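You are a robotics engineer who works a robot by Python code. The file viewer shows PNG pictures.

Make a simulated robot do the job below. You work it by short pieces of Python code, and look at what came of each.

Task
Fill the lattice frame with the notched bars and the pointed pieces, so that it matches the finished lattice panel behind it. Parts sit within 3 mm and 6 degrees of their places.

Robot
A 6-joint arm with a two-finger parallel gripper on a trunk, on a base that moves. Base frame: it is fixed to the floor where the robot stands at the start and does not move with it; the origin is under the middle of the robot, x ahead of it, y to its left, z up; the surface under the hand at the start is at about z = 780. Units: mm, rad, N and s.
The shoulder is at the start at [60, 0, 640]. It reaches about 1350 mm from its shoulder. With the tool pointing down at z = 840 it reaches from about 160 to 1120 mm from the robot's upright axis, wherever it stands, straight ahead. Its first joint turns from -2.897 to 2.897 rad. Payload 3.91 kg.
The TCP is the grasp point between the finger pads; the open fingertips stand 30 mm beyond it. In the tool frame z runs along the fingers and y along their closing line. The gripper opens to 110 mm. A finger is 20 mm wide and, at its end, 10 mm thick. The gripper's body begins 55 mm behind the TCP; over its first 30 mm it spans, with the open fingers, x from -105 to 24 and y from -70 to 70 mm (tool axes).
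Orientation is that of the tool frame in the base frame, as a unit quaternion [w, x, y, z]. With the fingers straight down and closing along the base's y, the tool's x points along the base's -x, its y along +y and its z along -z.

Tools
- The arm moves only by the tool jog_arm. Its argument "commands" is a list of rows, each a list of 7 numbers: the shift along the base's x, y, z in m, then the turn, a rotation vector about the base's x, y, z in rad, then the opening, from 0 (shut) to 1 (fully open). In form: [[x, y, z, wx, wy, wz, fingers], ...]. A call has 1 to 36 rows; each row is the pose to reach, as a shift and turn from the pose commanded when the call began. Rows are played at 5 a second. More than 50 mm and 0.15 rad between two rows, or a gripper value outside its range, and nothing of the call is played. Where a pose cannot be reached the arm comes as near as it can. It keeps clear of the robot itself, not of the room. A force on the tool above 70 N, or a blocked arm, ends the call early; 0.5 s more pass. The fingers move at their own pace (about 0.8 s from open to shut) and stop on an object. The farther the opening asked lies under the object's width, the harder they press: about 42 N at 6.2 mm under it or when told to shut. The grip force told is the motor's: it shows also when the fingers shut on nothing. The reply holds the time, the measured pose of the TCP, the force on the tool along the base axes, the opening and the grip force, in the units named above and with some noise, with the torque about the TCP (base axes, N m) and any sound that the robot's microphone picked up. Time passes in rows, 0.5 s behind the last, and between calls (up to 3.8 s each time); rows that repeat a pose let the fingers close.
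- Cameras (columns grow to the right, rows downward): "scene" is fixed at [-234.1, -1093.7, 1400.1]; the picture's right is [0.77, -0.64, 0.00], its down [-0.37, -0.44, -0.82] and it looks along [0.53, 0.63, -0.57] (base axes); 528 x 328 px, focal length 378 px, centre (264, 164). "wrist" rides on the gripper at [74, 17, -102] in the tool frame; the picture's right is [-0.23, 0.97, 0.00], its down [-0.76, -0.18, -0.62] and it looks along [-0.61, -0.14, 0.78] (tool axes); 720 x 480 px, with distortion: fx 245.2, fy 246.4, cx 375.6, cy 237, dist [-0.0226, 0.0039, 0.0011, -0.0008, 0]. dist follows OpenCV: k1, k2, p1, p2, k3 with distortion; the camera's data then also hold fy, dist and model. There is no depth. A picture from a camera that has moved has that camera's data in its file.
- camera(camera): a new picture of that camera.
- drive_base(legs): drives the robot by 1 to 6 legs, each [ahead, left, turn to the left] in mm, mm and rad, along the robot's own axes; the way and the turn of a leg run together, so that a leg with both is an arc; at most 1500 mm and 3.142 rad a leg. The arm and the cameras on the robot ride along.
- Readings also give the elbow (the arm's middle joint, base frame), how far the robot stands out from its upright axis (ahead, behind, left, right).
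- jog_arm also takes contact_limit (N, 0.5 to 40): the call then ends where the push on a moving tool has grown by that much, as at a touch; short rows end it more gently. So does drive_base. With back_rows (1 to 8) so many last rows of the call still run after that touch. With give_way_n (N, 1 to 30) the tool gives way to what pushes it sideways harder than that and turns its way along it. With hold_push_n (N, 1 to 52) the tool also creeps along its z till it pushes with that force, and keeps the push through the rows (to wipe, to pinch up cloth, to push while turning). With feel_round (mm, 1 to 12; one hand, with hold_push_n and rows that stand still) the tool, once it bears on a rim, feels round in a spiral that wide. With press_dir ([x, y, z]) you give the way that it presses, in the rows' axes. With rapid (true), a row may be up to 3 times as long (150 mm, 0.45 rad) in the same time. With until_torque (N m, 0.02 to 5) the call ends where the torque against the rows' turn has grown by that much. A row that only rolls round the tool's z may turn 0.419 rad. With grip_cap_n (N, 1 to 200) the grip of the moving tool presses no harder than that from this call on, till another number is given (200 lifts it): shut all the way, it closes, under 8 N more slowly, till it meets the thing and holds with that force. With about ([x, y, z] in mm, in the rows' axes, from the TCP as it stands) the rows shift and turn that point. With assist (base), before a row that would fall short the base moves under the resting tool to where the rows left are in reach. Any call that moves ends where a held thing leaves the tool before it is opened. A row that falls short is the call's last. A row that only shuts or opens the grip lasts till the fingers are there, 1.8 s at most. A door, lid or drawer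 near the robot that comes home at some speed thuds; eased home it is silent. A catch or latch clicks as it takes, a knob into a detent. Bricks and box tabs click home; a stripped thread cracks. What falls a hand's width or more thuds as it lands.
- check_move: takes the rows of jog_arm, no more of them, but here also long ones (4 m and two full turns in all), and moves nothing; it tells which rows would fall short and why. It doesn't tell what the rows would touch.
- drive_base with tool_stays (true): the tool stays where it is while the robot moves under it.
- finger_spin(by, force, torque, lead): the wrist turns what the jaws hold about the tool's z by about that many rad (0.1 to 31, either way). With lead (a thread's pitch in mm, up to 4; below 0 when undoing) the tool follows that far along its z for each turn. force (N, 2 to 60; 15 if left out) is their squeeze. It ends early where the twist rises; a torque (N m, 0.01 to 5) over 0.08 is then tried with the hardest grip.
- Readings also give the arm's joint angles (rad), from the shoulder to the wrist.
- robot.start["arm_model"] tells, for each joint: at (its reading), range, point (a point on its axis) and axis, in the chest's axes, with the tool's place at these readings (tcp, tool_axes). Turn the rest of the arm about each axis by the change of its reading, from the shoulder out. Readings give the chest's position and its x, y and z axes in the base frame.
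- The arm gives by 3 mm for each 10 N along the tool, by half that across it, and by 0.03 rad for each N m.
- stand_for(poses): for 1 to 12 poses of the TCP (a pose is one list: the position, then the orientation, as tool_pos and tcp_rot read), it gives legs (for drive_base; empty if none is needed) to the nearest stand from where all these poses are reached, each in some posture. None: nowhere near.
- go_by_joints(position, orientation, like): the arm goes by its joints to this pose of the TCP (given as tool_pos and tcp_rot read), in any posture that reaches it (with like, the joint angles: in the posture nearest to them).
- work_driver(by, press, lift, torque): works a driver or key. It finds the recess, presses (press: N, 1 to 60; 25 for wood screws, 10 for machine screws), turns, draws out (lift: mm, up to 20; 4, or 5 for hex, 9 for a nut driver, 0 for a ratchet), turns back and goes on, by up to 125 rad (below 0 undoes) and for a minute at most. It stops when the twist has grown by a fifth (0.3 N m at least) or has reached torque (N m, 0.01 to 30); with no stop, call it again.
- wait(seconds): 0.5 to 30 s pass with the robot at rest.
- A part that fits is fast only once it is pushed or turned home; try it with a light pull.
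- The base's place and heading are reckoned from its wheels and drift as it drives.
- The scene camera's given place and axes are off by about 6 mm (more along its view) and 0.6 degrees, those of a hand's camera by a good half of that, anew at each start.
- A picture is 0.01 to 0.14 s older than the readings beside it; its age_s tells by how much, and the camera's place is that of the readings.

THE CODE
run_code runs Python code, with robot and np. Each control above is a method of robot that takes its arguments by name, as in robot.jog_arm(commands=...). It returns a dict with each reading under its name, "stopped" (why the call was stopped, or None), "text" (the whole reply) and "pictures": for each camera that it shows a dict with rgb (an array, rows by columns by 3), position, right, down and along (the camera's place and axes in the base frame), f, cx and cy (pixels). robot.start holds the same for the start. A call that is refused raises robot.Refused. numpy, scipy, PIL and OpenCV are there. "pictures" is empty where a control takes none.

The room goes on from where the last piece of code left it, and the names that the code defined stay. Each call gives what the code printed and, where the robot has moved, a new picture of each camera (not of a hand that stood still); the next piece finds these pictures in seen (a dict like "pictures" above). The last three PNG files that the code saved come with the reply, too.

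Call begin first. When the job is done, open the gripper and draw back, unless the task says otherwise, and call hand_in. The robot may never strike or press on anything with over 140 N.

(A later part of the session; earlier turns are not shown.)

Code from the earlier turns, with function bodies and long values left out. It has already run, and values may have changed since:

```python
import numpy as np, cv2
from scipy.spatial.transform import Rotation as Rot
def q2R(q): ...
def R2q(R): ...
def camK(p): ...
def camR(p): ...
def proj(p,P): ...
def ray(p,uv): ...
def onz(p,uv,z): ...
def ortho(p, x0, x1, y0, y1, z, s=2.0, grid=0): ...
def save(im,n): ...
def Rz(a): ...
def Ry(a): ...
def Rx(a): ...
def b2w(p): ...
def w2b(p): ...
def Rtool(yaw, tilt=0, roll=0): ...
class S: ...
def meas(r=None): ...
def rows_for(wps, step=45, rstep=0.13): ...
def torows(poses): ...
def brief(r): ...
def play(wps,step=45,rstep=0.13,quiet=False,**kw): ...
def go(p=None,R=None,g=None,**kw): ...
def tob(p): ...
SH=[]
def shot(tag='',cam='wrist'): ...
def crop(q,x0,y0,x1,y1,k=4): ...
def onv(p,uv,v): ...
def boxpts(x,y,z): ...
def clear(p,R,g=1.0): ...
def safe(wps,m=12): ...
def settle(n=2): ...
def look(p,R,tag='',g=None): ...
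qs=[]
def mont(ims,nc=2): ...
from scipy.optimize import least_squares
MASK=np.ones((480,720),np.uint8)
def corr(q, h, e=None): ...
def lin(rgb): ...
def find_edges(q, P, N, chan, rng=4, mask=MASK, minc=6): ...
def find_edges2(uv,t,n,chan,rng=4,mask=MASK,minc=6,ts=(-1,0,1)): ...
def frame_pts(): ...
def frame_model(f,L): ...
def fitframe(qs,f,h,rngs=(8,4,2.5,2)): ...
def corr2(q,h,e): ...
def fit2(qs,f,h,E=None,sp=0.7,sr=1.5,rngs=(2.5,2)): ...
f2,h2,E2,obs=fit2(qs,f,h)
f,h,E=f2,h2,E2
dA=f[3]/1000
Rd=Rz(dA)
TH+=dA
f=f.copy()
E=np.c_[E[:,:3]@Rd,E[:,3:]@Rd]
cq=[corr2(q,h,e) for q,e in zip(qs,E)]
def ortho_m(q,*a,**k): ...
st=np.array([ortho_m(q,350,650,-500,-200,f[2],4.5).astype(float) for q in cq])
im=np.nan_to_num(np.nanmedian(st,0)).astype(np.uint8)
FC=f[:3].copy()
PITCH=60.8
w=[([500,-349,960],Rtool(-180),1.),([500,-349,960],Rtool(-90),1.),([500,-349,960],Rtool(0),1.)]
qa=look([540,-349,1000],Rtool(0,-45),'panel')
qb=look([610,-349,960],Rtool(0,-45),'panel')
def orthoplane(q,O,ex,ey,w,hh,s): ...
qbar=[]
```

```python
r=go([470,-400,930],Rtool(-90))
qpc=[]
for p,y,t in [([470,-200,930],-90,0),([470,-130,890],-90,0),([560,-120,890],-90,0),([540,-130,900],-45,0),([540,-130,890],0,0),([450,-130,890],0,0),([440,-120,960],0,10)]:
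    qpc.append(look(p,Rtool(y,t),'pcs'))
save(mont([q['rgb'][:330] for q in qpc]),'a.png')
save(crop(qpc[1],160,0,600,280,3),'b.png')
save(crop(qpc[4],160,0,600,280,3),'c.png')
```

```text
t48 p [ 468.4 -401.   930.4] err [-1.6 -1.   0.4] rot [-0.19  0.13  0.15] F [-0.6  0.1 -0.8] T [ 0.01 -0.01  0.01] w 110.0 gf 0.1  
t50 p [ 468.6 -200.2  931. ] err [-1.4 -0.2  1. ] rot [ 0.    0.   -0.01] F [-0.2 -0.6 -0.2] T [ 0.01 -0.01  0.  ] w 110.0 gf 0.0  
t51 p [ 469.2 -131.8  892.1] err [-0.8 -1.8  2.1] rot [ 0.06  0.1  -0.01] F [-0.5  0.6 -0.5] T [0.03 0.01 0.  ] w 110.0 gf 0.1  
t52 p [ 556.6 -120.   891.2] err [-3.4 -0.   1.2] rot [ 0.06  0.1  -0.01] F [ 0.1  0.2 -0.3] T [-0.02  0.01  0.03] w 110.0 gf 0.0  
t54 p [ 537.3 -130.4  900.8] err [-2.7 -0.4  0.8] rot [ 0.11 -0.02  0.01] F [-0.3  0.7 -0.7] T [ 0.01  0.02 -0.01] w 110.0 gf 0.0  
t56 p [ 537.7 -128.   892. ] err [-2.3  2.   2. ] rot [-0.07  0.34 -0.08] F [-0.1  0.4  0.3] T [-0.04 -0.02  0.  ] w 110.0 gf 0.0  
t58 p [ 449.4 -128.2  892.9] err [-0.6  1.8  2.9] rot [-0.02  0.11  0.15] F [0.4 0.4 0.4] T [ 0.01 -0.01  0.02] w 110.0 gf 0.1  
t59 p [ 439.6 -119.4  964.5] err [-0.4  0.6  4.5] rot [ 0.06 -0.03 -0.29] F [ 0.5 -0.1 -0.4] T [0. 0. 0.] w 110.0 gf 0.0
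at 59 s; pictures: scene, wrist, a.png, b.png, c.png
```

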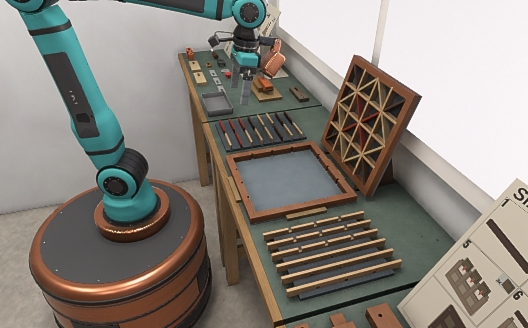

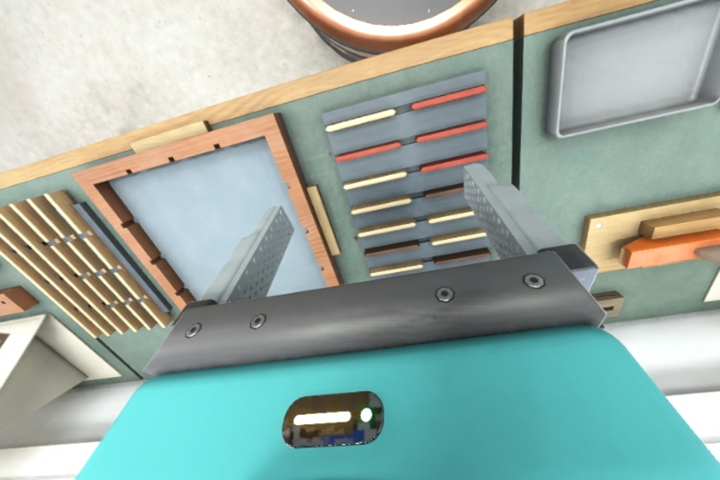

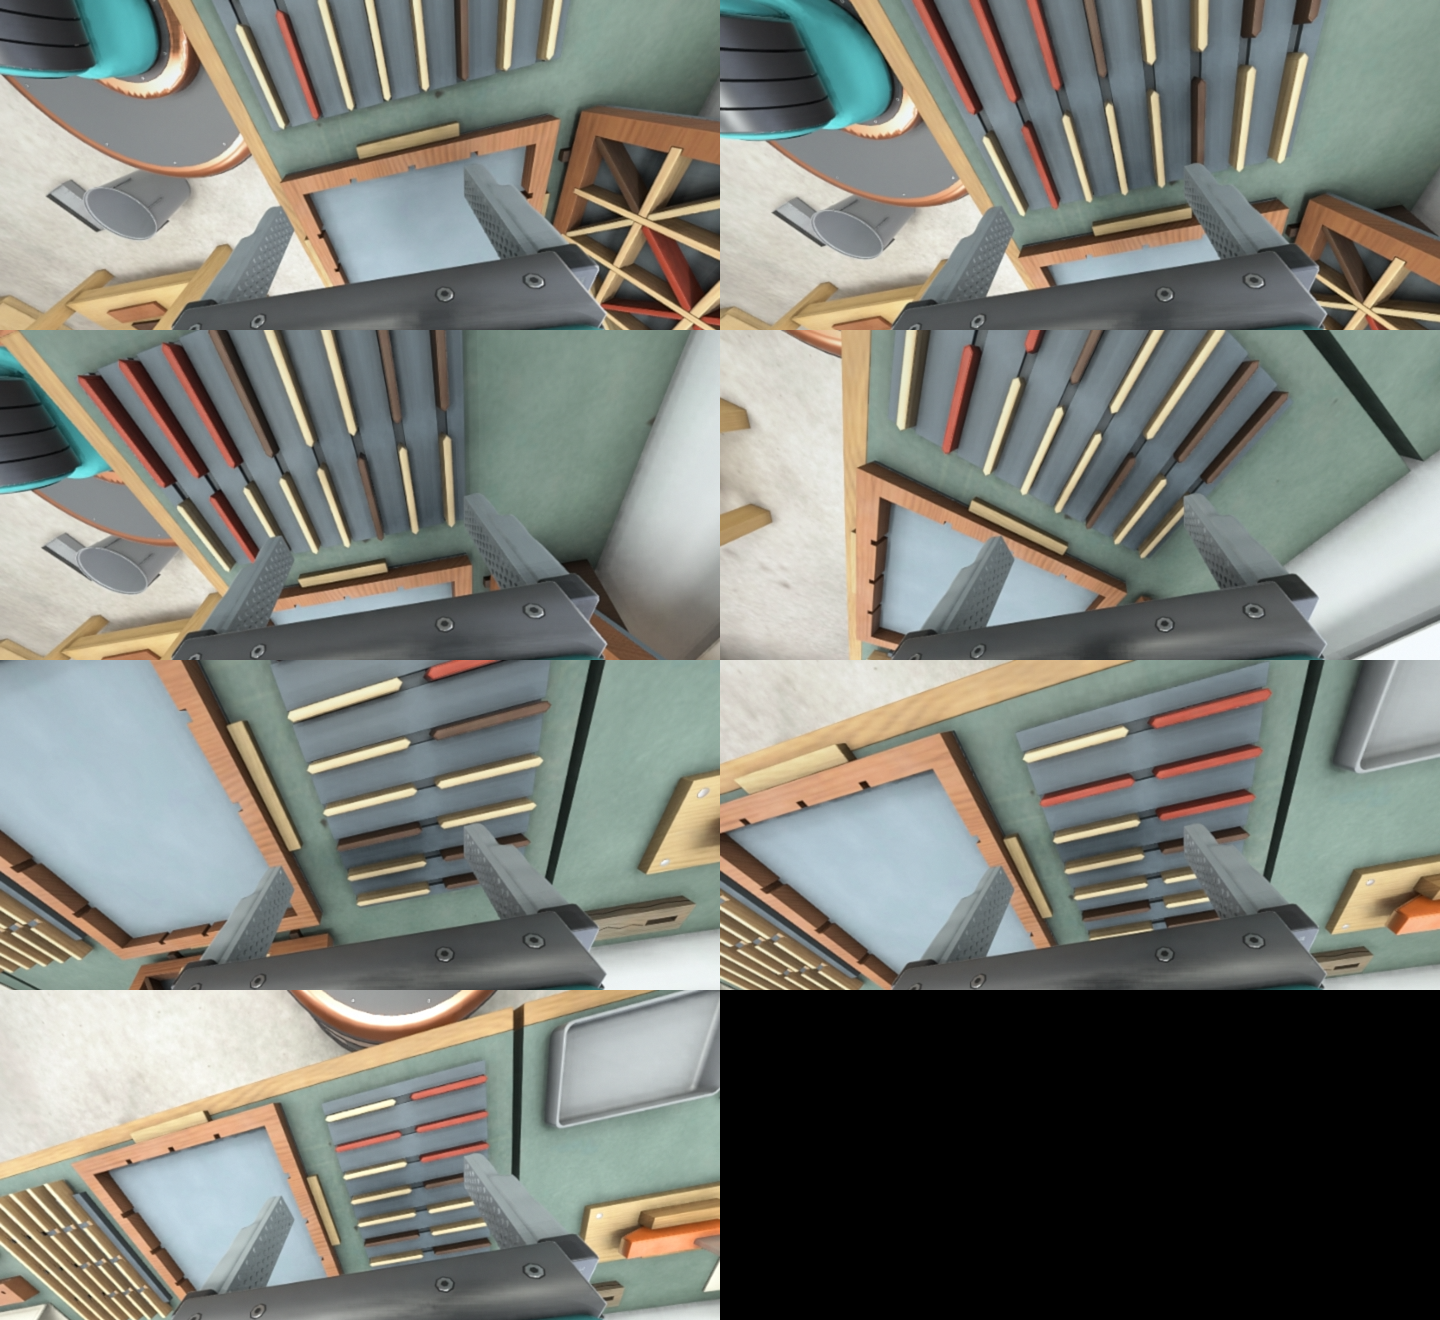

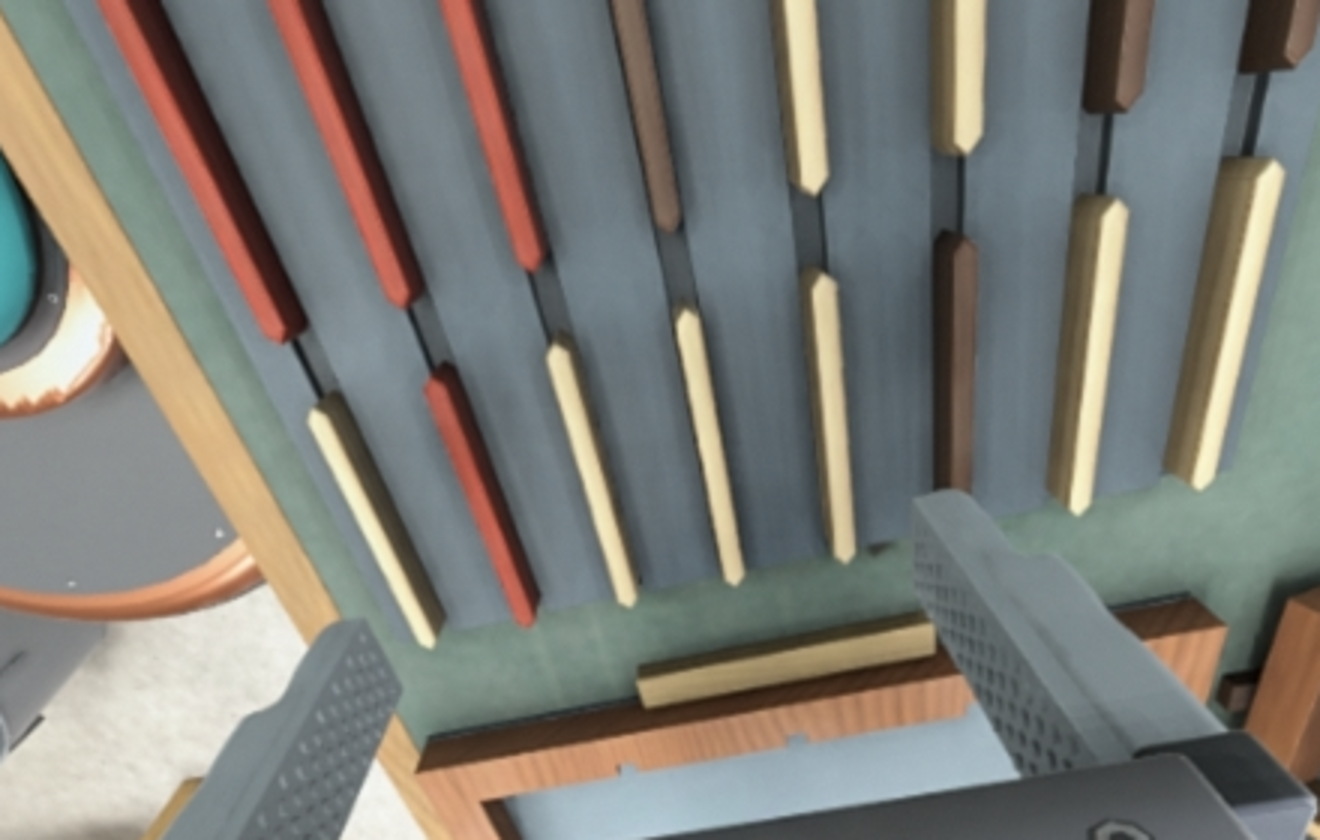

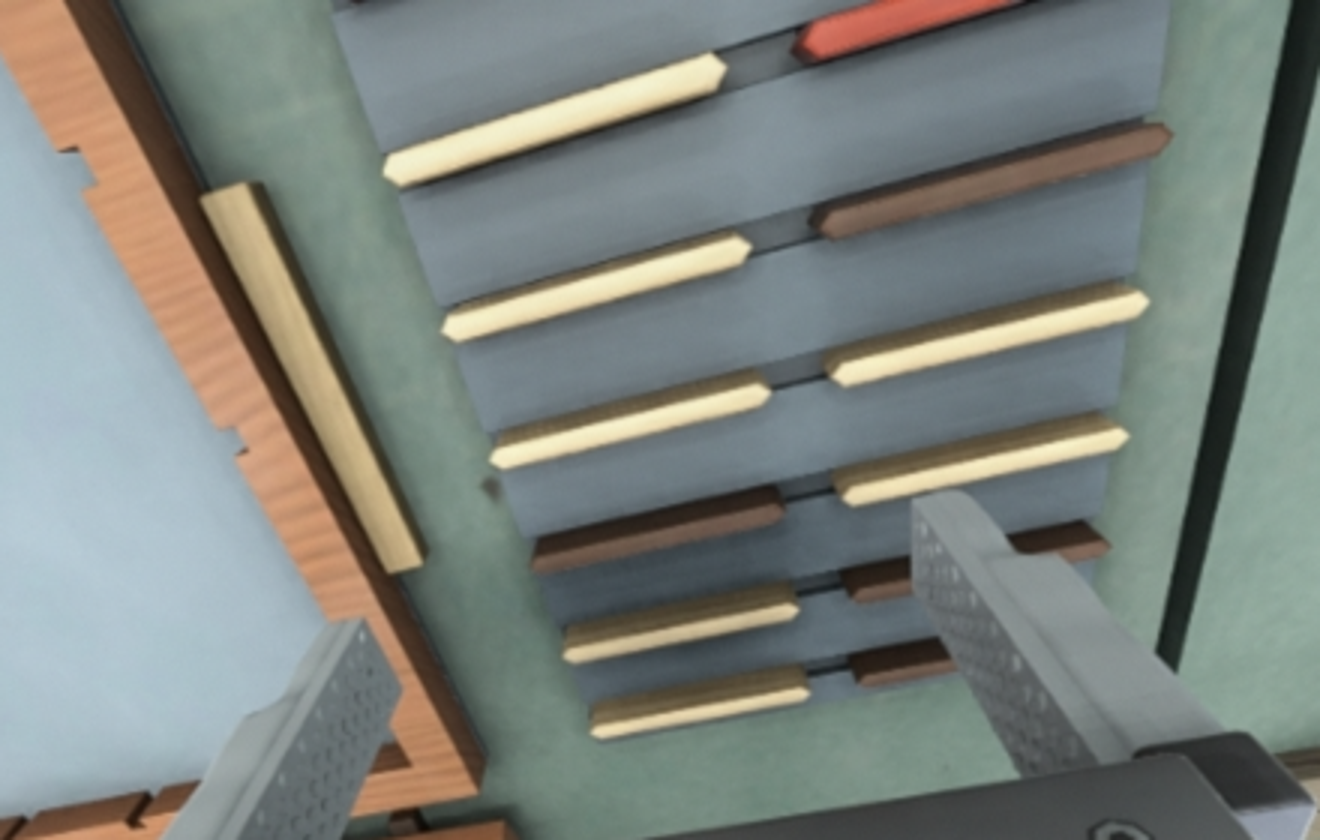

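```python
def frame_edges():
    # list of (x,y,nx,ny,kind) in frame coords
    L=[]
    for k in range(4):
        R=Rz(k*np.pi/2)[:2,:2]
        def add(x,y,nx,ny,kind): L.append(np.r_[R@[x,y],R@[nx,ny],kind])
        for t in list(np.arange(-130,-60,5))+list(np.arange(65,131,5)): add(0+136.6,t,1,0,0)
        for t in np.arange(-112,113,4):
            if min(abs(t-c) for c in(-PITCH,0,PITCH))>7 : add(118.47,t,-1,0,1)
        for c in(-PITCH,0,PITCH):
            add(123.6,c,-1,0,2); add(120.8,c+3.3,0,-1,3); add(120.8,c-3.3,0,1,3)
    return np.array(L)
FE=frame_edges()
def loc(q,FE_=None,rngs=(4,2.5,1.5),mask=MASK,sp=0.8,sr=1.5,verbose=False,extra=None):
    L=FE if FE_ is None else FE_
    e=np.zeros(6); im=lin(q['rgb'])[...,0]
    P=np.c_[L[:,:2],np.zeros(len(L))]+FC; N=np.c_[L[:,2:4],np.zeros(len(L))]
    for rng in rngs:
        uv,n,ok=find_edges(corr2(q,h,e),P,N,im,rng,mask)
        def res(e): return np.r_[np.nan_to_num(((proj(corr2(q,h,e),P[ok])-uv[ok])*n[ok]).sum(1)),e/np.array([sp]*3+[sr]*3)*0.3]
        sol=least_squares(res,e,loss='cauchy',f_scale=0.3); e=sol.x
    if verbose: print('loc',np.round(e,2),'n',ok.sum(),'med',np.median(abs(sol.fun)).round(2))
    c=corr2(q,h,e); c['e']=e
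    return c
cb=[loc(q,verbose=True) for q in qbar]; cp=[loc(q,verbose=True) for q in qpc]
save(np.hstack([ortho_m(c,360,640,-720,-500,802,3,20) for c in (cb[0],cb[2])]),'a.png')
save(np.hstack([ortho_m(c,360,640,-200,20,800,3,20) for c in (cp[2],cp[5])]),'b.png')
```

```text
loc [ 0.04 -2.87 -0.03  0.17 -0.11 -0.94] n 148 med 0.1
loc [-0.4  -3.46 -0.15 -0.7   0.81 -0.03] n 89 med 0.09
loc [-1.32 -0.   -1.32  0.14  1.39  0.14] n 31 med 0.03
loc [-0.63 -0.57 -0.7  -7.5   0.26  0.49] n 89 med 0.08
loc [-0.31  0.93 -0.67  0.31  0.57 -0.21] n 147 med 0.1
loc [ 0.18  1.68  0.03  0.55 -0.01  0.64] n 67 med 0.1
loc [ 0.35  1.65 -0.4   0.97 -0.44  0.02] n 70 med 0.14
loc [ 0.78  2.41  0.09  2.14 -0.76  0.2 ] n 149 med 0.1
loc [ 2.09  1.87 -0.09 -1.15  2.35 -0.06] n 154 med 0.1
loc [ 1.22  2.86 -0.31  1.65  0.24  1.81] n 184 med 0.1
loc [ 0.73  2.77 -0.01  0.51  0.33  0.22] n 217 med 0.1
at 59 s; pictures: a.png, b.png
```

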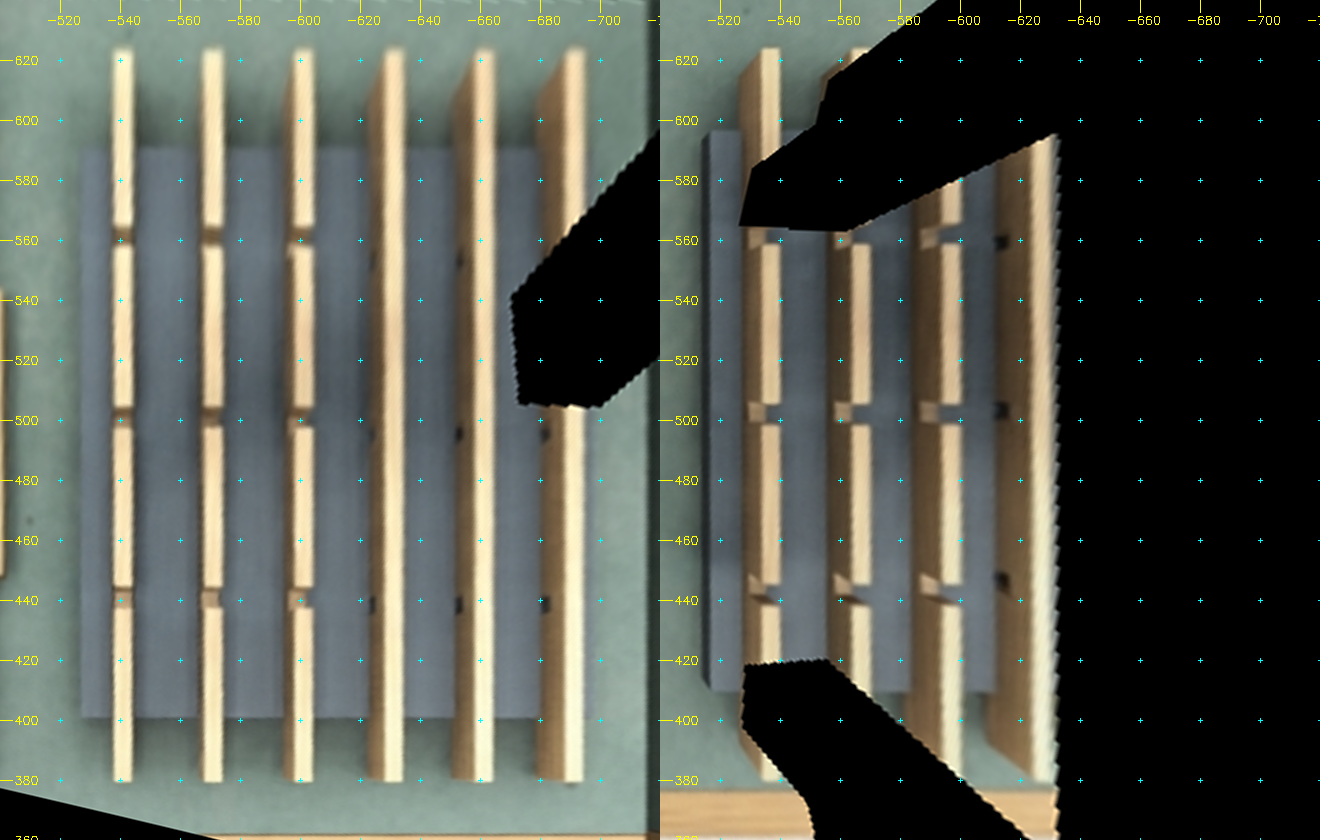

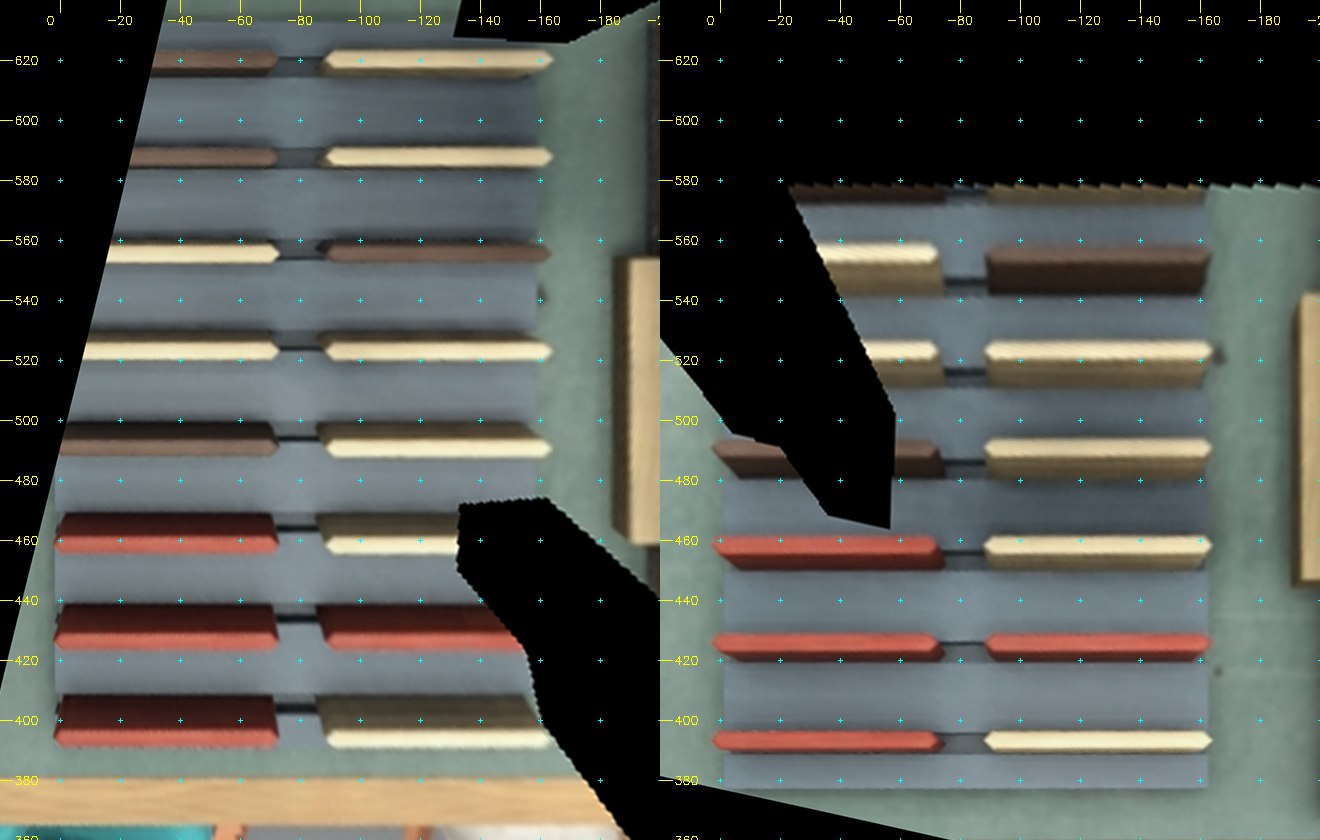

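```python
from scipy.sparse import lil_matrix
# shared shape params
names=['fu','fv','fz','fa','Ho','Hi','Hs','pit','sw','bz','bw','bl','nw','pz','pw','pl']
G=dict(fu=FC[0],fv=FC[1],fz=FC[2],fa=0,Ho=136.6,Hi=118.47,Hs=123.6,pit=60.8,sw=3.3,bz=802,bw=3.1,bl=122,nw=3.3,pz=800,pw=3.05,pl=37.8)
BARS=np.array([[501.6,-540-30.1*i,0] for i in range(6)],float)
PCS=np.array([[394+32.3*i,v,np.pi/2*1000] for v in(-126,-35.5) for i in range(8)],float)
PCOL=list('LRLLLDLL')+list('RRRDLLDD')
def m_frame(G):
    L=[]
    for k in range(4):
        R=Rz(k*np.pi/2+G['fa']/1000)[:2,:2]; l=[]
        for t in list(np.arange(-128,-60,6))+list(np.arange(62,129,6)): l.append((G['Ho'],t,1,0))
        for t in np.arange(-110,111,5):
            if min(abs(t-c) for c in(-60,0,60))>8 : l.append((G['Hi'],t,-1,0))
        for c in(-G['pit'],0,G['pit']):
            l+= [(G['Hs'],c,-1,0),(G['Hi']+2.3,c+G['sw'],0,-1),(G['Hi']+2.3,c-G['sw'],0,1)]
        l=np.array(l); L.append(np.c_[l[:,:2]@R.T+[G['fu'],G['fv']],np.full(len(l),G['fz']),l[:,2:]@R.T,np.zeros(len(l))])
    return np.vstack(L)
def l_bar(G,notch):
    l=[(G['bl'],0,1,0),(-G['bl'],0,-1,0)]*3
    for t in (-115,-100,-85,-72,-48,-30,-12,12,30,48,72,85,100,115): l+=[(t,G['bw'],0,1),(t,-G['bw'],0,-1)]
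    if notch:
        for c in(-G['pit'],0,G['pit']): l+=[(c+G['nw'],0,-1,0),(c-G['nw'],0,1,0)]
    return np.array(l,float)
def l_pc(G):
    l=[];r=np.sqrt(.5)
    for t in(-30,-18,-6,6,18,30): l+=[(t,G['pw'],0,1),(t,-G['pw'],0,-1)]
    for a in(1,-1):
        for b in(1,-1): l.append((a*(G['pl']-1.5),b*1.5,a*r,b*r))
    return np.array(l,float)
def place(l,o,z):
    R=Rz(o[2]/1000)[:2,:2]
    return np.c_[l[:,:2]@R.T+o[:2],np.full(len(l),z),l[:,2:]@R.T,np.zeros(len(l))]
def m_all(G,B,Pc):
    lb1,lb0,lp=l_bar(G,1),l_bar(G,0),l_pc(G)
    parts=[m_frame(G)]+[place(lb1 if i<3 else lb0,o,G['bz']) for i,o in enumerate(B)]+[place(lp,o,G['pz']) for o in Pc]
    return np.vstack(parts),np.concatenate([np.full(len(p),i) for i,p in enumerate(parts)])
QS=qs+qbar+qpc
EE=np.array([loc(q)['e'] for q in QS])
def BA(QS,G,B,Pc,h,EE,rng,fix=(),sp=0.8,sr=1.5,sph=5):
    M,ids=m_all(G,B,Pc); obs=[]
    for q,e in zip(QS,EE):
        c=corr2(q,h,e)
        uv,n,ok=find_edges(c,M[:,:3],M[:,3:],lin(q['rgb'])[...,0],rng)
        ok&=np.linalg.norm(M[:,:3]-c['position'],axis=1)<380
        obs.append((np.where(ok)[0],uv[ok],n[ok]))
    nm=[k for k in names if k not in fix]; n0=len(nm); nh=len(h); n1=n0+nh; n2=n1+B.size; n3=n2+Pc.size
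    def unpack(x):
        g=dict(G); g.update(zip(nm,x[:n0])); return g,x[n1:n2].reshape(-1,3),x[n2:n3].reshape(-1,3),x[n0:n1],x[n3:].reshape(-1,6)
    def res(x):
        g,b,p,hh,E=unpack(x); M,_=m_all(g,b,p)
        o=[np.nan_to_num(((proj(corr2(q,hh,e),M[i,:3])-uv)*n).sum(1)) for q,e,(i,uv,n) in zip(QS,E,obs)]
        return np.concatenate(o+[(E/np.array([sp]*3+[sr]*3)).ravel()*0.3])
    x=np.r_[[G[k] for k in nm],h,B.ravel(),Pc.ravel(),EE.ravel()]
    nres=sum(len(o[0]) for o in obs)
    for it in range(4):
        r=res(x); J=np.zeros((len(r),len(x)))
        for k in range(n1): d=np.zeros(len(x)); d[k]=1e-3; J[:,k]=(res(x+d)-r)/1e-3
        oid=np.r_[np.concatenate([ids[o[0]] for o in obs]),np.full(EE.size,-1)]
        iid=np.r_[np.concatenate([np.full(len(o[0]),j) for j,o in enumerate(obs)]),np.repeat(np.arange(len(QS)),6)]
        for k in range(3):
            d=np.zeros(len(x)); d[n1+k:n3:3]=1e-3; dd=(res(x+d)-r)/1e-3
            for j in range(len(B)+len(Pc)): J[oid==j+1,n1+3*j+k]=dd[oid==j+1]
        for k in range(6):
            d=np.zeros(len(x)); d[n3+k::6]=1e-3; dd=(res(x+d)-r)/1e-3
            for j in range(len(QS)): J[iid==j,n3+6*j+k]=dd[iid==j]
        for it2 in range(1):
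            w=1/(1+(r/(0.3 if it>0 or rng<2.1 else 1.5))**2); w[nres:]=1
            H=J.T@(J*w[:,None])+1e-6*np.eye(len(x)); x=x-np.linalg.solve(H,J.T@(w*r))
    r=res(x); g,b,p,hh,E=unpack(x)
    sd=np.sqrt(np.diag(np.linalg.inv(H)))*0.3
    print('rng',rng,'n',nres,'med',np.median(abs(r[:nres])).round(3),{k:round(float(v),2) for k,v in g.items()},np.round(hh,2),'rmsE',np.sqrt((E**2).mean(0)).round(2))
    return g,b,p,hh,E,sd[:n1]
g_,B_,P_,h_,E_=G,BARS,PCS,h,EE
for rng in(4,3,2,1.5): g_,B_,P_,h_,E_,sd=BA(QS,g_,B_,P_,h_,E_,rng)
print(sd.round(2))
for q,e in zip(QS,E_): print(q['position'].round(0),e.round(1))
print(B_.round(1)); print(P_.round(1))
```

```text
rng 4 n 5572 med 0.081 {'fu': 501.66, 'fv': -348.81, 'fz': 803.0, 'fa': 2.24, 'Ho': 135.02, 'Hi': 117.1, 'Hs': 122.07, 'pit': 60.04, 'sw': 3.37, 'bz': 802.99, 'bw': 3.08, 'bl': 121.64, 'nw': 3.51, 'pz': 802.82, 'pw': 2.78, 'pl': 37.45} [ 2.74  0.68 -2.31  0.75  0.75  2.03] rmsE [0.48 0.55 0.57 0.87 0.85 0.79]
rng 3 n 5697 med 0.094 {'fu': 501.69, 'fv': -348.81, 'fz': 802.93, 'fa': 2.3, 'Ho': 135.02, 'Hi': 117.11, 'Hs': 122.08, 'pit': 60.04, 'sw': 3.37, 'bz': 802.93, 'bw': 3.08, 'bl': 121.69, 'nw': 3.5, 'pz': 802.77, 'pw': 2.78, 'pl': 37.46} [ 2.76  0.64 -2.26  0.73  0.74  1.97] rmsE [0.47 0.56 0.57 0.84 0.84 0.8 ]
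rng 2 n 5688 med 0.097 {'fu': 501.69, 'fv': -348.82, 'fz': 802.96, 'fa': 2.3, 'Ho': 135.02, 'Hi': 117.11, 'Hs': 122.08, 'pit': 60.04, 'sw': 3.37, 'bz': 802.97, 'bw': 3.08, 'bl': 121.68, 'nw': 3.5, 'pz': 802.8, 'pw': 2.78, 'pl': 37.47} [ 2.76  0.66 -2.28  0.7   0.73  1.97] rmsE [0.47 0.55 0.57 0.84 0.83 0.79]
rng 1.5 n 5645 med 0.097 {'fu': 501.69, 'fv': -348.81, 'fz': 802.94, 'fa': 2.27, 'Ho': 135.02, 'Hi': 117.11, 'Hs': 122.07, 'pit': 60.04, 'sw': 3.37, 'bz': 802.95, 'bw': 3.08, 'bl': 121.69, 'nw': 3.5, 'pz': 802.78, 'pw': 2.79, 'pl': 37.48} [ 2.76  0.64 -2.27  0.68  0.72  2.  ] rmsE [0.47 0.56 0.57 0.83 0.85 0.8 ]
[0.21 0.21 1.69 1.15 0.16 0.14 0.15 0.08 0.02 1.69 0.01 0.15 0.03 1.69 0.01 0.05 0.24 1.02 1.29 0.37 0.78 0.96]
[ 419. -339. 1115.] [-0.5  0.3  0.5  0.1 -1.1 -0.3]
[ 449. -339. 1004.] [-0.9  0.9  0.4  0.   0.7 -0.4]
[ 378. -279. 1003.] [ 0.5 -0.4  0.5 -1.  -0.5 -0.4]
[ 378. -398. 1004.] [0.3 0.1 0.7 1.1 0.9 1.3]
[ 463. -333. 1034.] [ 0.2  1.3 -0.9 -0.8  1.1 -0.1]
[ 520. -262. 1023.] [-0.4  0.   0.4 -1.1  0.9  0.3]
[ 521. -242. 1099.] [-0.3 -0.2 -0.9  0.1  0.4 -0.9]
[ 566. -286. 1034.] [ 0.6  0.9 -0.5  0.6 -0.8  0.3]
[ 597. -372. 1033.] [ 0.4 -0.7  0.5  0.6  0.8 -1.9]
[ 598. -372. 1096.] [ 0.4  0.5 -0.2 -0.3  1.2 -0.6]
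[ 596. -369. 1015.] [-0.5 -0.8 -1.2 -0.5 -1.2  0. ]
[ 396. -542. 1040.] [ 0.2 -0.3  0.7 -0.5  0.8 -0.8]
[ 366. -573.  994.] [ 0.2 -0.5 -0.3  0.5 -0.4 -0.7]
[ 518. -445.  984.] [-0.9 -0.8 -0.6 -0.3  0.9 -0.1]
[ 464. -395.  972.] [ 0.4 -0.  -0.1 -1.2 -0.7  0.7]
[ 487. -127. 1033.] [-0.2 -0.3 -0.6  0.1  0.4 -0.1]
[486. -58. 992.] [-0.2 -0.   0.4 -0.8 -0.9  1.5]
[575. -46. 993.] [-0.3 -0.1  0.3  0.8  1.8 -0.1]
[ 499.  -66. 1003.] [-0.2  0.4  0.5  2.  -0.2 -0.1]
[ 466. -112.  994.] [-0.1 -0.6  0.6 -0.3  0.1  0.7]
[ 375. -113.  995.] [ 0.8  0.3  0.1  1.7 -0.5  1.6]
[ 384. -102. 1077.] [ 0.5  0.1 -0.4 -0.   0.7  0.1]
[[ 502.1 -538.9    2.1]
 [ 502.2 -568.9    2. ]
 [ 502.2 -599.     2.1]
 [ 502.3 -629.     2. ]
 [ 502.4 -659.     1.8]
 [ 502.5 -689.     1.7]]
[[ 394.1 -128.9 1573.8]
 [ 426.1 -128.8 1575.2]
 [ 458.1 -128.8 1573.6]
 [ 490.2 -128.7 1573.2]
 [ 522.2 -128.6 1573.6]
 [ 554.2 -128.5 1573.8]
 [ 586.2 -128.4 1573.4]
 [ 618.3 -128.4 1574.2]
 [ 393.9  -38.7 1576. ]
 [ 425.9  -38.6 1574. ]
 [ 458.   -38.6 1572.8]
 [ 490.   -38.3 1571.5]
 [ 522.   -38.5 1572.8]
 [ 554.   -38.5 1573.5]
 [ 586.1  -38.3 1570.5]
 [ 618.1  -38.3 1572.3]]
at 59 s; pictures: none, as the robot has not moved
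```

```python
G,BARS,PCS,h=dict(g_),B_.copy(),P_.copy(),h_.copy()
dA=G['fa']/1000; Rd=Rz(dA); TH+=dA; RB=Rz(TH)
S.p=S.p@Rd; S.R=Rd.T@S.R
for q in SH:
    for k in('position','right','down','along'): q[k]=q[k]@Rd
E_=np.c_[E_[:,:3]@Rd,E_[:,3:]@Rd]
G['fu'],G['fv']=np.array([G['fu'],G['fv']])@Rd[:2,:2]; G['fa']=0
for A in(BARS,PCS): A[:,:2]=A[:,:2]@Rd[:2,:2]; A[:,2]-=dA*1000
FC=np.array([G['fu'],G['fv'],G['fz']]); PITCH=G['pit']
M=m_frame(G); FE=np.c_[M[:,:2]-FC[:2],M[:,3:5]]
print(FC); print(BARS.round(1)); print(PCS.round(1))
r=play([([500,-349,900],Rtool(0),0.),([FC[0],FC[1],850],None,0.),([FC[0],FC[1],825],None,0.,4)])
q=shot('shut'); c=loc(q,verbose=True)
r=play([([FC[0],FC[1],808],None,0.,17)],contact_limit=3)
print(r['text'])
```

```text
[ 500.89571848 -349.94556     802.94376144]
[[ 500.9 -540.    -0.2]
 [ 500.9 -570.1   -0.2]
 [ 500.9 -600.1   -0.1]
 [ 500.9 -630.1   -0.3]
 [ 500.9 -660.2   -0.5]
 [ 500.9 -690.2   -0.6]]
[[ 393.8 -129.8 1571.5]
 [ 425.8 -129.8 1573. ]
 [ 457.8 -129.8 1571.3]
 [ 489.9 -129.8 1570.9]
 [ 521.9 -129.8 1571.4]
 [ 553.9 -129.7 1571.5]
 [ 586.  -129.8 1571.1]
 [ 618.  -129.8 1572. ]
 [ 393.8  -39.6 1573.8]
 [ 425.9  -39.5 1571.8]
 [ 457.9  -39.6 1570.6]
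 [ 489.9  -39.5 1569.2]
 [ 521.9  -39.7 1570.5]
 [ 553.9  -39.7 1571.3]
 [ 586.   -39.6 1568.2]
 [ 618.   -39.7 1570. ]]
t61 p [ 500.8 -347.6  826.8] err [-0.1  2.4  1.8] rot [-0.27  0.18 -0.21] F [-0.5 -0.5  0.5] T [-0.01 -0.03 -0.02] w 0.2 gf 33.0  
loc [ 0.76  0.86 -0.68  0.13  0.66  1.52] n 59 med 0.01
t65 p [ 500.5 -348.8  813.8] err [0. 0. 0.] rot [-0.25  0.07 -0.21] F [0.3 0.4 1.4] T [0.01 0.02 0.01] w 0.2 gf 32.2 STOP:stopped in row 16: the force on the tool changed by as much as was asked; the commanded pose now lies on the row's line, as far along as the tool got 
time: 65.1
tool_pos: [325.7, -515.8, 813.8]
tcp_rot: [-0.001, 0.2, 0.98, -0.002]
ft_force: [0.4, 0.3, 1.4]
ft_torque: [0.02, 0.01, 0.01]
gripper_width: 0.2
finger_force: 32.2
joint angles: [1.096, 0.04, 0.0, 2.007, -0.003, 1.093, -0.693]
elbow: [92.5, -62.1, 1232.3]
joints allow a turn about the tool's z of: [3.665, -2.269]
robot x, y, heading: [-3.2, 1.2, 0.001]
stands out: [436.0, 305.0, 305.0, 598.0]
chest position: [62.0, -0.4, 638.5]
chest axes: [[1.0, 0.0, -0.0019], [0.0, 1.0, 0.0018], [0.0019, -0.0018, 1.0]]
stopped in row 16: the force on the tool changed by as much as was asked; the commanded pose now lies on the row's line, as far along as the tool got
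at 65 s; pictures: scene, wrist
```

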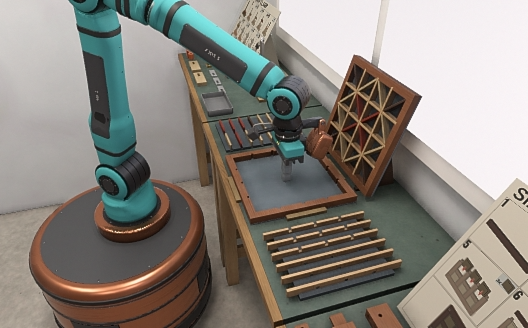

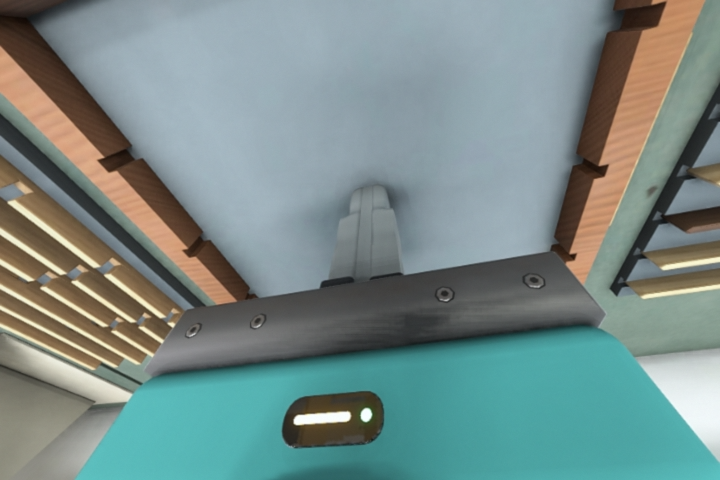

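```python
S.p[:2]=FC[:2]
def mask_for(w):
    m=np.ones((480,720),np.uint8)
    cv2.fillPoly(m,[np.array([(0,480),(60,480),(140,370),(178,305),(560,246),(606,312),(612,328),(720,440),(720,480)])],0)
    q0=dict(SH[-1]); q0=corr(q0,h); p,R=toolrep(SH[-1])
    for sg in(1,-1):
        for bx in (boxpts((-11,11),(sg*(w/2-1),sg*(w/2+11.5)),(31,0)),boxpts((-12,12),(sg*(w/2-1),sg*(w/2+17)),(12,-55))):
            uv=proj(q0,bx@R.T+p); cv2.fillConvexPoly(m,cv2.convexHull(uv.round().astype(np.int32)),0)
    return cv2.erode(m,np.ones((5,5),np.uint8))
MT=[]
def shot(tag='',cam='wrist'):
    r=robot.camera(camera=cam); q=tob(r['pictures'][cam]); q['tag']=tag
    q['r']={k:v for k,v in S.last.items() if k!='pictures'}
    if cam=='wrist':
        SH.append(q); p,R=meas(); MT.append((R.T@(q['position']-p),camR(q)@R))
    return q
def orthon(A):
    U,_,V=np.linalg.svd(A); return U@V
def toolrep(q):
    R=orthon(camR(q)).T@RM; return q['position']-R@TM,R
def tooltrue(c,q):
    p,R=toolrep(q); c0=corr(q,h); Re=Rot.from_rotvec(c['e'][3:]/1000).as_matrix()
    return c['position']+Re@(p-c0['position']),Re@R
settle(2); q=shot('touch'); TM,RM=MT[-1]; RM=orthon(RM)
MS=mask_for(0); c=loc(q,mask=MS,verbose=True); print(tooltrue(c,q)[0],meas()[0])
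def ang(R,R0): return Rot.from_matrix(R@R0.T).as_rotvec()*1000
r=go([FC[0],FC[1],850]); r=go([FC[0],FC[1],840])
def rep(tag):
    q=shot(); c=loc(q,mask=MS); p,R=toolrep(q); pt,Rt=tooltrue(c,q)
    print(tag,'cmd',(S.p-FC).round(1),'enc',(p-FC).round(1),ang(R,Rtool(0)).round(1),'vis',(pt-FC).round(1),ang(Rt,Rtool(0)).round(1))
rep('0')
for d in [(0,0,-1)]*2+[(0,-.5,0)]*4+[(0,.5,0)]*4+[(.5,0,0)]*4+[(-.5,0,0)]*4+[(0,0,-1)]*4:
    go(S.p+d,quiet=True); rep(str(d))
save(q['rgb']*(0.5+0.5*MS[...,None]).astype(np.float32).clip(0,1).__mul__(1).astype(np.float32).astype(np.uint8) if 0 else (q['rgb']*(0.5+0.5*MS[...,None])).astype(np.uint8),'a.png')
```

```text
loc [ 0.38 -0.46 -0.94  0.39  0.02  0.18] n 65 med 0.01
[ 500.88613914 -349.15998768  812.8550607 ] [ 500.50224551 -348.75153368  813.8       ]
t66 p [ 499.6 -345.9  849.2] err [-1.3  4.1 -0.8] rot [-0.25  0.07 -0.21] F [-0.1  0.4  0.1] T [-0.01  0.02 -0.03] w 0.2 gf 33.1  
t67 p [ 499.7 -347.1  838.5] err [-1.2  2.8 -1.5] rot [-0.27  0.18 -0.21] F [0.6 0.4 0.4] T [ 0.02 -0.03  0.03] w 0.2 gf 33.0  
0 cmd [ 0.   0.  37.1] enc [-0.4  1.5 37.3] [-3.2 -0.4 -4.1] vis [-0.5  1.5 35.8] [-3.3  1.4 -3.8]
(0, 0, -1) cmd [ 0.   0.  36.1] enc [-1.6  1.9 34.9] [-2.9 -0.9 -4.5] vis [-0.4  1.4 34.5] [-4.   0.6 -3.7]
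(0, 0, -1) cmd [ 0.   0.  35.1] enc [-1.7  1.9 34.9] [-3.1 -1.  -4.5] vis [-0.5  1.4 34.5] [-4.2  0.4 -3.7]
(0, -0.5, 0) cmd [ 0.  -0.5 35.1] enc [-1.6  1.8 34.5] [-3.  -0.9 -4.5] vis [-0.4  1.2 34.1] [-4.2  0.5 -3.7]
(0, -0.5, 0) cmd [ 0.  -1.  35.1] enc [-1.6  0.4 34.2] [-4.6  2.4 -4.7] vis [-0.5  0.1 34.6] [-4.4  0.8 -3.9]
(0, -0.5, 0) cmd [ 0.  -1.5 35.1] enc [-0.9 -0.5 33.9] [-3.2  0.7 -3.8] vis [-0.7 -0.9 33.9] [-4.1  0.9 -3.7]
(0, -0.5, 0) cmd [ 0.  -2.  35.1] enc [-0.9 -0.5 34. ] [-3.3  0.6 -3.9] vis [-0.7 -1.2 33.8] [-4.1  0.8 -3.8]
(0, 0.5, 0) cmd [ 0.  -1.5 35.1] enc [-0.9 -0.5 34. ] [-3.4  0.6 -3.8] vis [-0.7 -1.1 33.8] [-4.2  0.8 -3.7]
(0, 0.5, 0) cmd [ 0.  -1.  35.1] enc [-0.7 -0.3 33.9] [-3.4  0.5 -3.9] vis [-0.6 -1.1 33.9] [-4.2  0.7 -3.7]
(0, 0.5, 0) cmd [ 0.  -0.5 35.1] enc [ 0.4  0.3 33.9] [-4.7  0.9 -4.8] vis [-0.2 -0.2 33.5] [-4.7  0.7 -3.8]
(0, 0.5, 0) cmd [ 0.   0.  35.1] enc [-1.5  0.2 34.1] [-5.1 -1.1 -4.2] vis [-0.7  0.7 34.1] [-4.7  0.3 -3.8]
(0.5, 0, 0) cmd [ 0.5  0.  35.1] enc [-0.  -0.2 33.9] [-3.8 -0.1 -4.5] vis [ 0.1  0.5 33.9] [-3.9  0.7 -3.9]
(0.5, 0, 0) cmd [ 1.   0.  35.1] enc [ 1.1  1.4 34.3] [-4.3  0.6 -4.5] vis [ 0.7  1.2 34.3] [-4.3  0.8 -3.8]
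(0.5, 0, 0) cmd [ 1.5  0.  35.1] enc [ 1.2  0.6 34.5] [-4.6  0.  -3.3] vis [ 1.6  0.6 34.3] [-4.3  0.6 -3.6]
(0.5, 0, 0) cmd [ 2.   0.  35.1] enc [ 1.4  0.6 34.9] [-4.6  0.  -3.3] vis [ 1.8  0.5 34.7] [-4.3  0.7 -3.6]
(-0.5, 0, 0) cmd [ 1.5  0.  35.1] enc [ 1.8 -0.5 35.4] [-4.5 -0.8 -4.1] vis [ 1.6 -0.5 35.3] [-4.3  0.8 -3.7]
(-0.5, 0, 0) cmd [ 1.   0.  35.1] enc [ 0.8  0.8 36.1] [-5.7 -0.  -3.6] vis [ 0.8 -0.4 35. ] [-5.   0.6 -3.9]
(-0.5, 0, 0) cmd [ 0.5  0.  35.1] enc [ 0.4  0.7 35.2] [-4.4  0.3 -3.7] vis [ 0.2  0.6 34.7] [-4.3  0.6 -3.8]
(-0.5, 0, 0) cmd [ 0.   0.  35.1] enc [ 0.3  0.7 35. ] [-4.2  0.5 -3.7] vis [ 0.2  0.6 34.6] [-4.1  0.7 -3.7]
(0, 0, -1) cmd [ 0.   0.  34.1] enc [-0.3  1.1 33.2] [-3.5 -0.7 -4.7] vis [-0.2  0.5 33. ] [-4.3  0.6 -3.8]
(0, 0, -1) cmd [ 0.   0.  33.1] enc [-0.3  1.2 33.2] [-3.7 -0.8 -4.6] vis [-0.2  0.6 32.9] [-4.6  0.6 -3.8]
(0, 0, -1) cmd [ 0.   0.  32.1] enc [-0.9  1.  31.7] [-3.5 -0.4 -4.2] vis [ 0.1  0.3 31.3] [-4.6  0.7 -3.8]
(0, 0, -1) cmd [ 0.   0.  31.1] enc [-1.   0.4 29.9] [-5.7 -2.  -3.9] vis [-0.8  0.4 30. ] [-4.9  0.5 -3.9]
at 78 s; pictures: scene, wrist, a.png
```

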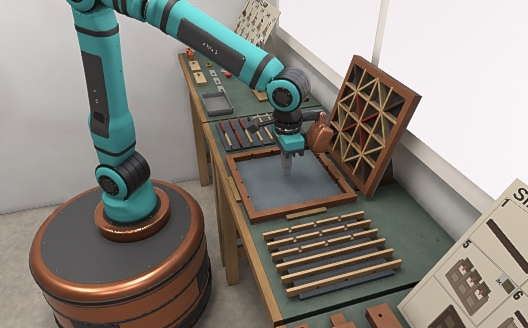

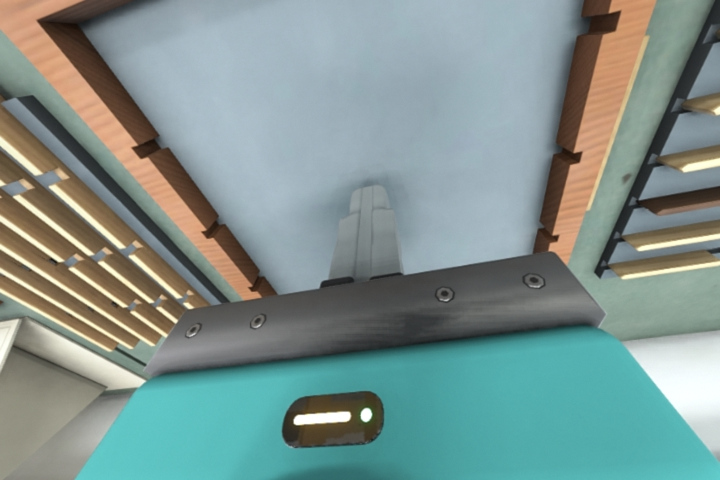

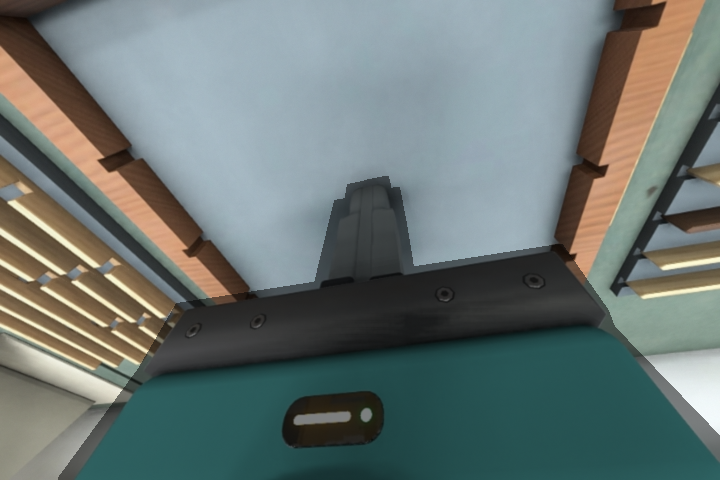

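```python
TM=np.mean([m[0] for m in MT],0); RM=orthon(np.mean([m[1] for m in MT],0)); print(TM)
LB1,LB0,LP=l_bar(G,1),l_bar(G,0),l_pc(G)
ZT=803.
OBJ={}   # name -> dict(l=edges,o=(u,v,yaw mrad),z,kind)
for i,o in enumerate(BARS): OBJ['b%d'%i]=dict(l=LB1 if i<3 else LB0,o=o.copy(),z=G['bz'],half=(121.7,3.0),placed=False)
for i,o in enumerate(PCS): OBJ['p%d'%i]=dict(l=LP,o=o.copy(),z=G['pz'],half=(37.5,2.8),placed=False,col=PCOL[i])
def frame_dense():
    L=[]
    for k in range(4):
        R=Rz(k*np.pi/2)[:2,:2]; l=[]
        for t in list(np.arange(-130,-56,4))+list(np.arange(58,131,4)): l.append((G['Ho'],t,1,0))
        for t in np.arange(-111,112,3):
            if min(abs(t-c) for c in(-60,0,60))>7 : l.append((G['Hi'],t,-1,0))
        for c in(-G['pit'],0,G['pit']):
            if (k%2,round(c*(1 if k in(0,3) else -1)/60)) in FILLED: continue
            l+= [(G['Hs'],c+d,-1,0) for d in(-1,0,1)]+[(G['Hi']+d,c+sg*G['sw'],0,-sg) for d in(1.6,2.4,3.2) for sg in(1,-1)]
        l=np.array(l); L.append(np.c_[l[:,:2]@R.T+FC[:2],np.full(len(l),FC[2]),l[:,2:]@R.T,np.zeros(len(l))])
    return np.vstack(L)
FILLED=set()  # (0,j): bar along u at v=j*60 ; (1,i): bar along v at u=i*60
def world(sel): 
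    return np.vstack([frame_dense()]+[place(OBJ[k]['l'],OBJ[k]['o'],OBJ[k]['z']) for k in sel])
def locw(q,M,mask,rngs=(4,2.5,1.5),sp=1.0,sr=2.0):
    e=np.zeros(6); im=lin(q['rgb'])[...,0]; P,N=M[:,:3],M[:,3:]
    for rng in rngs:
        uv,n,ok=find_edges(corr2(q,h,e),P,N,im,rng,mask)
        def res(e): return np.r_[np.nan_to_num(((proj(corr2(q,h,e),P[ok])-uv[ok])*n[ok]).sum(1)),e/np.array([sp]*3+[sr]*3)*0.3]
        if rng>3: e=least_squares(res,e,loss='soft_l1',f_scale=0.5).x
        sol=least_squares(res,e,loss='cauchy',f_scale=0.3); e=sol.x
    c=corr2(q,h,e); c['e']=e; c['n']=int(ok.sum()); c['med']=float(np.median(abs(sol.fun))); c['pts']=uv[ok]; c['res']=sol.fun[:-6]
    c['tp'],c['tR']=tooltrue(c,q)
    return c
def inrack(skip=()): return [k for k in OBJ if not OBJ[k]['placed'] and k not in skip]
def servo_tool(pt,Rt,sel,tol=(0.5,0.5,0.7),rtol=3.,n=8,gain=0.7):
    for i in range(n):
        q=shot(); c=locw(q,world(sel),mask_for(S.last['gripper_width']))
        ep=np.asarray(pt)-c['tp']; er=ang(Rt,c['tR'])
        ok=(abs(Rt.T@ep)<tol).all() and (abs(er)<rtol).all()
        if ok or i==n-1: break
        assert np.linalg.norm(ep)<8 and np.linalg.norm(er)<40,(ep,er)
        go(S.p+gain*ep,Rot.from_rotvec(gain*er/1000).as_matrix()@S.R,quiet=True)
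    print(' servo',i,'ep',ep.round(2),'er',er.round(1),'n',c['n'],'med %.2f'%c['med'])
    return c
def show(c,name='a.png',extra=None,box=(120,0,640,300),k=3):
    im=crop(c,*box,k).copy()
    for p,r in zip(c['pts'],c['res']): cv2.circle(im,tuple(((p-box[:2]+.5)*k-.5).round().astype(int)),1,(0,255,0) if abs(r)<.5 else (255,0,255),-1)
    if extra is not None:
        for p in extra:
            if np.isfinite(p).all(): cv2.circle(im,tuple(((p-box[:2]+.5)*k-.5).round().astype(int)),1,(0,0,255),-1)
    save(im,name)
GOFF=42.
o=OBJ['b0']['o']; pt=np.array([o[0]-GOFF,o[1],842.])
play([([FC[0],FC[1],865],Rtool(0),18/110),([pt[0],pt[1],865],None,18/110),(pt,None,18/110,3)])
c=servo_tool(pt,Rtool(0),inrack())
show(c)
```

```text
[  73.66842398   16.33932409 -102.5596318 ]
t81 p [ 456.4 -541.   842.8] err [-2.5 -0.9  0.8] rot [-0.27  0.18 -0.21] F [-0.  -0.2  0. ] T [-0.03  0.01 -0.03] w 18.0 gf 0.0  
 servo 7 ep [-0.06 -0.16  0.42] er [ 3.8 -3.4  3.4] n 229 med 0.10
at 84 s; pictures: scene, wrist, a.png
```

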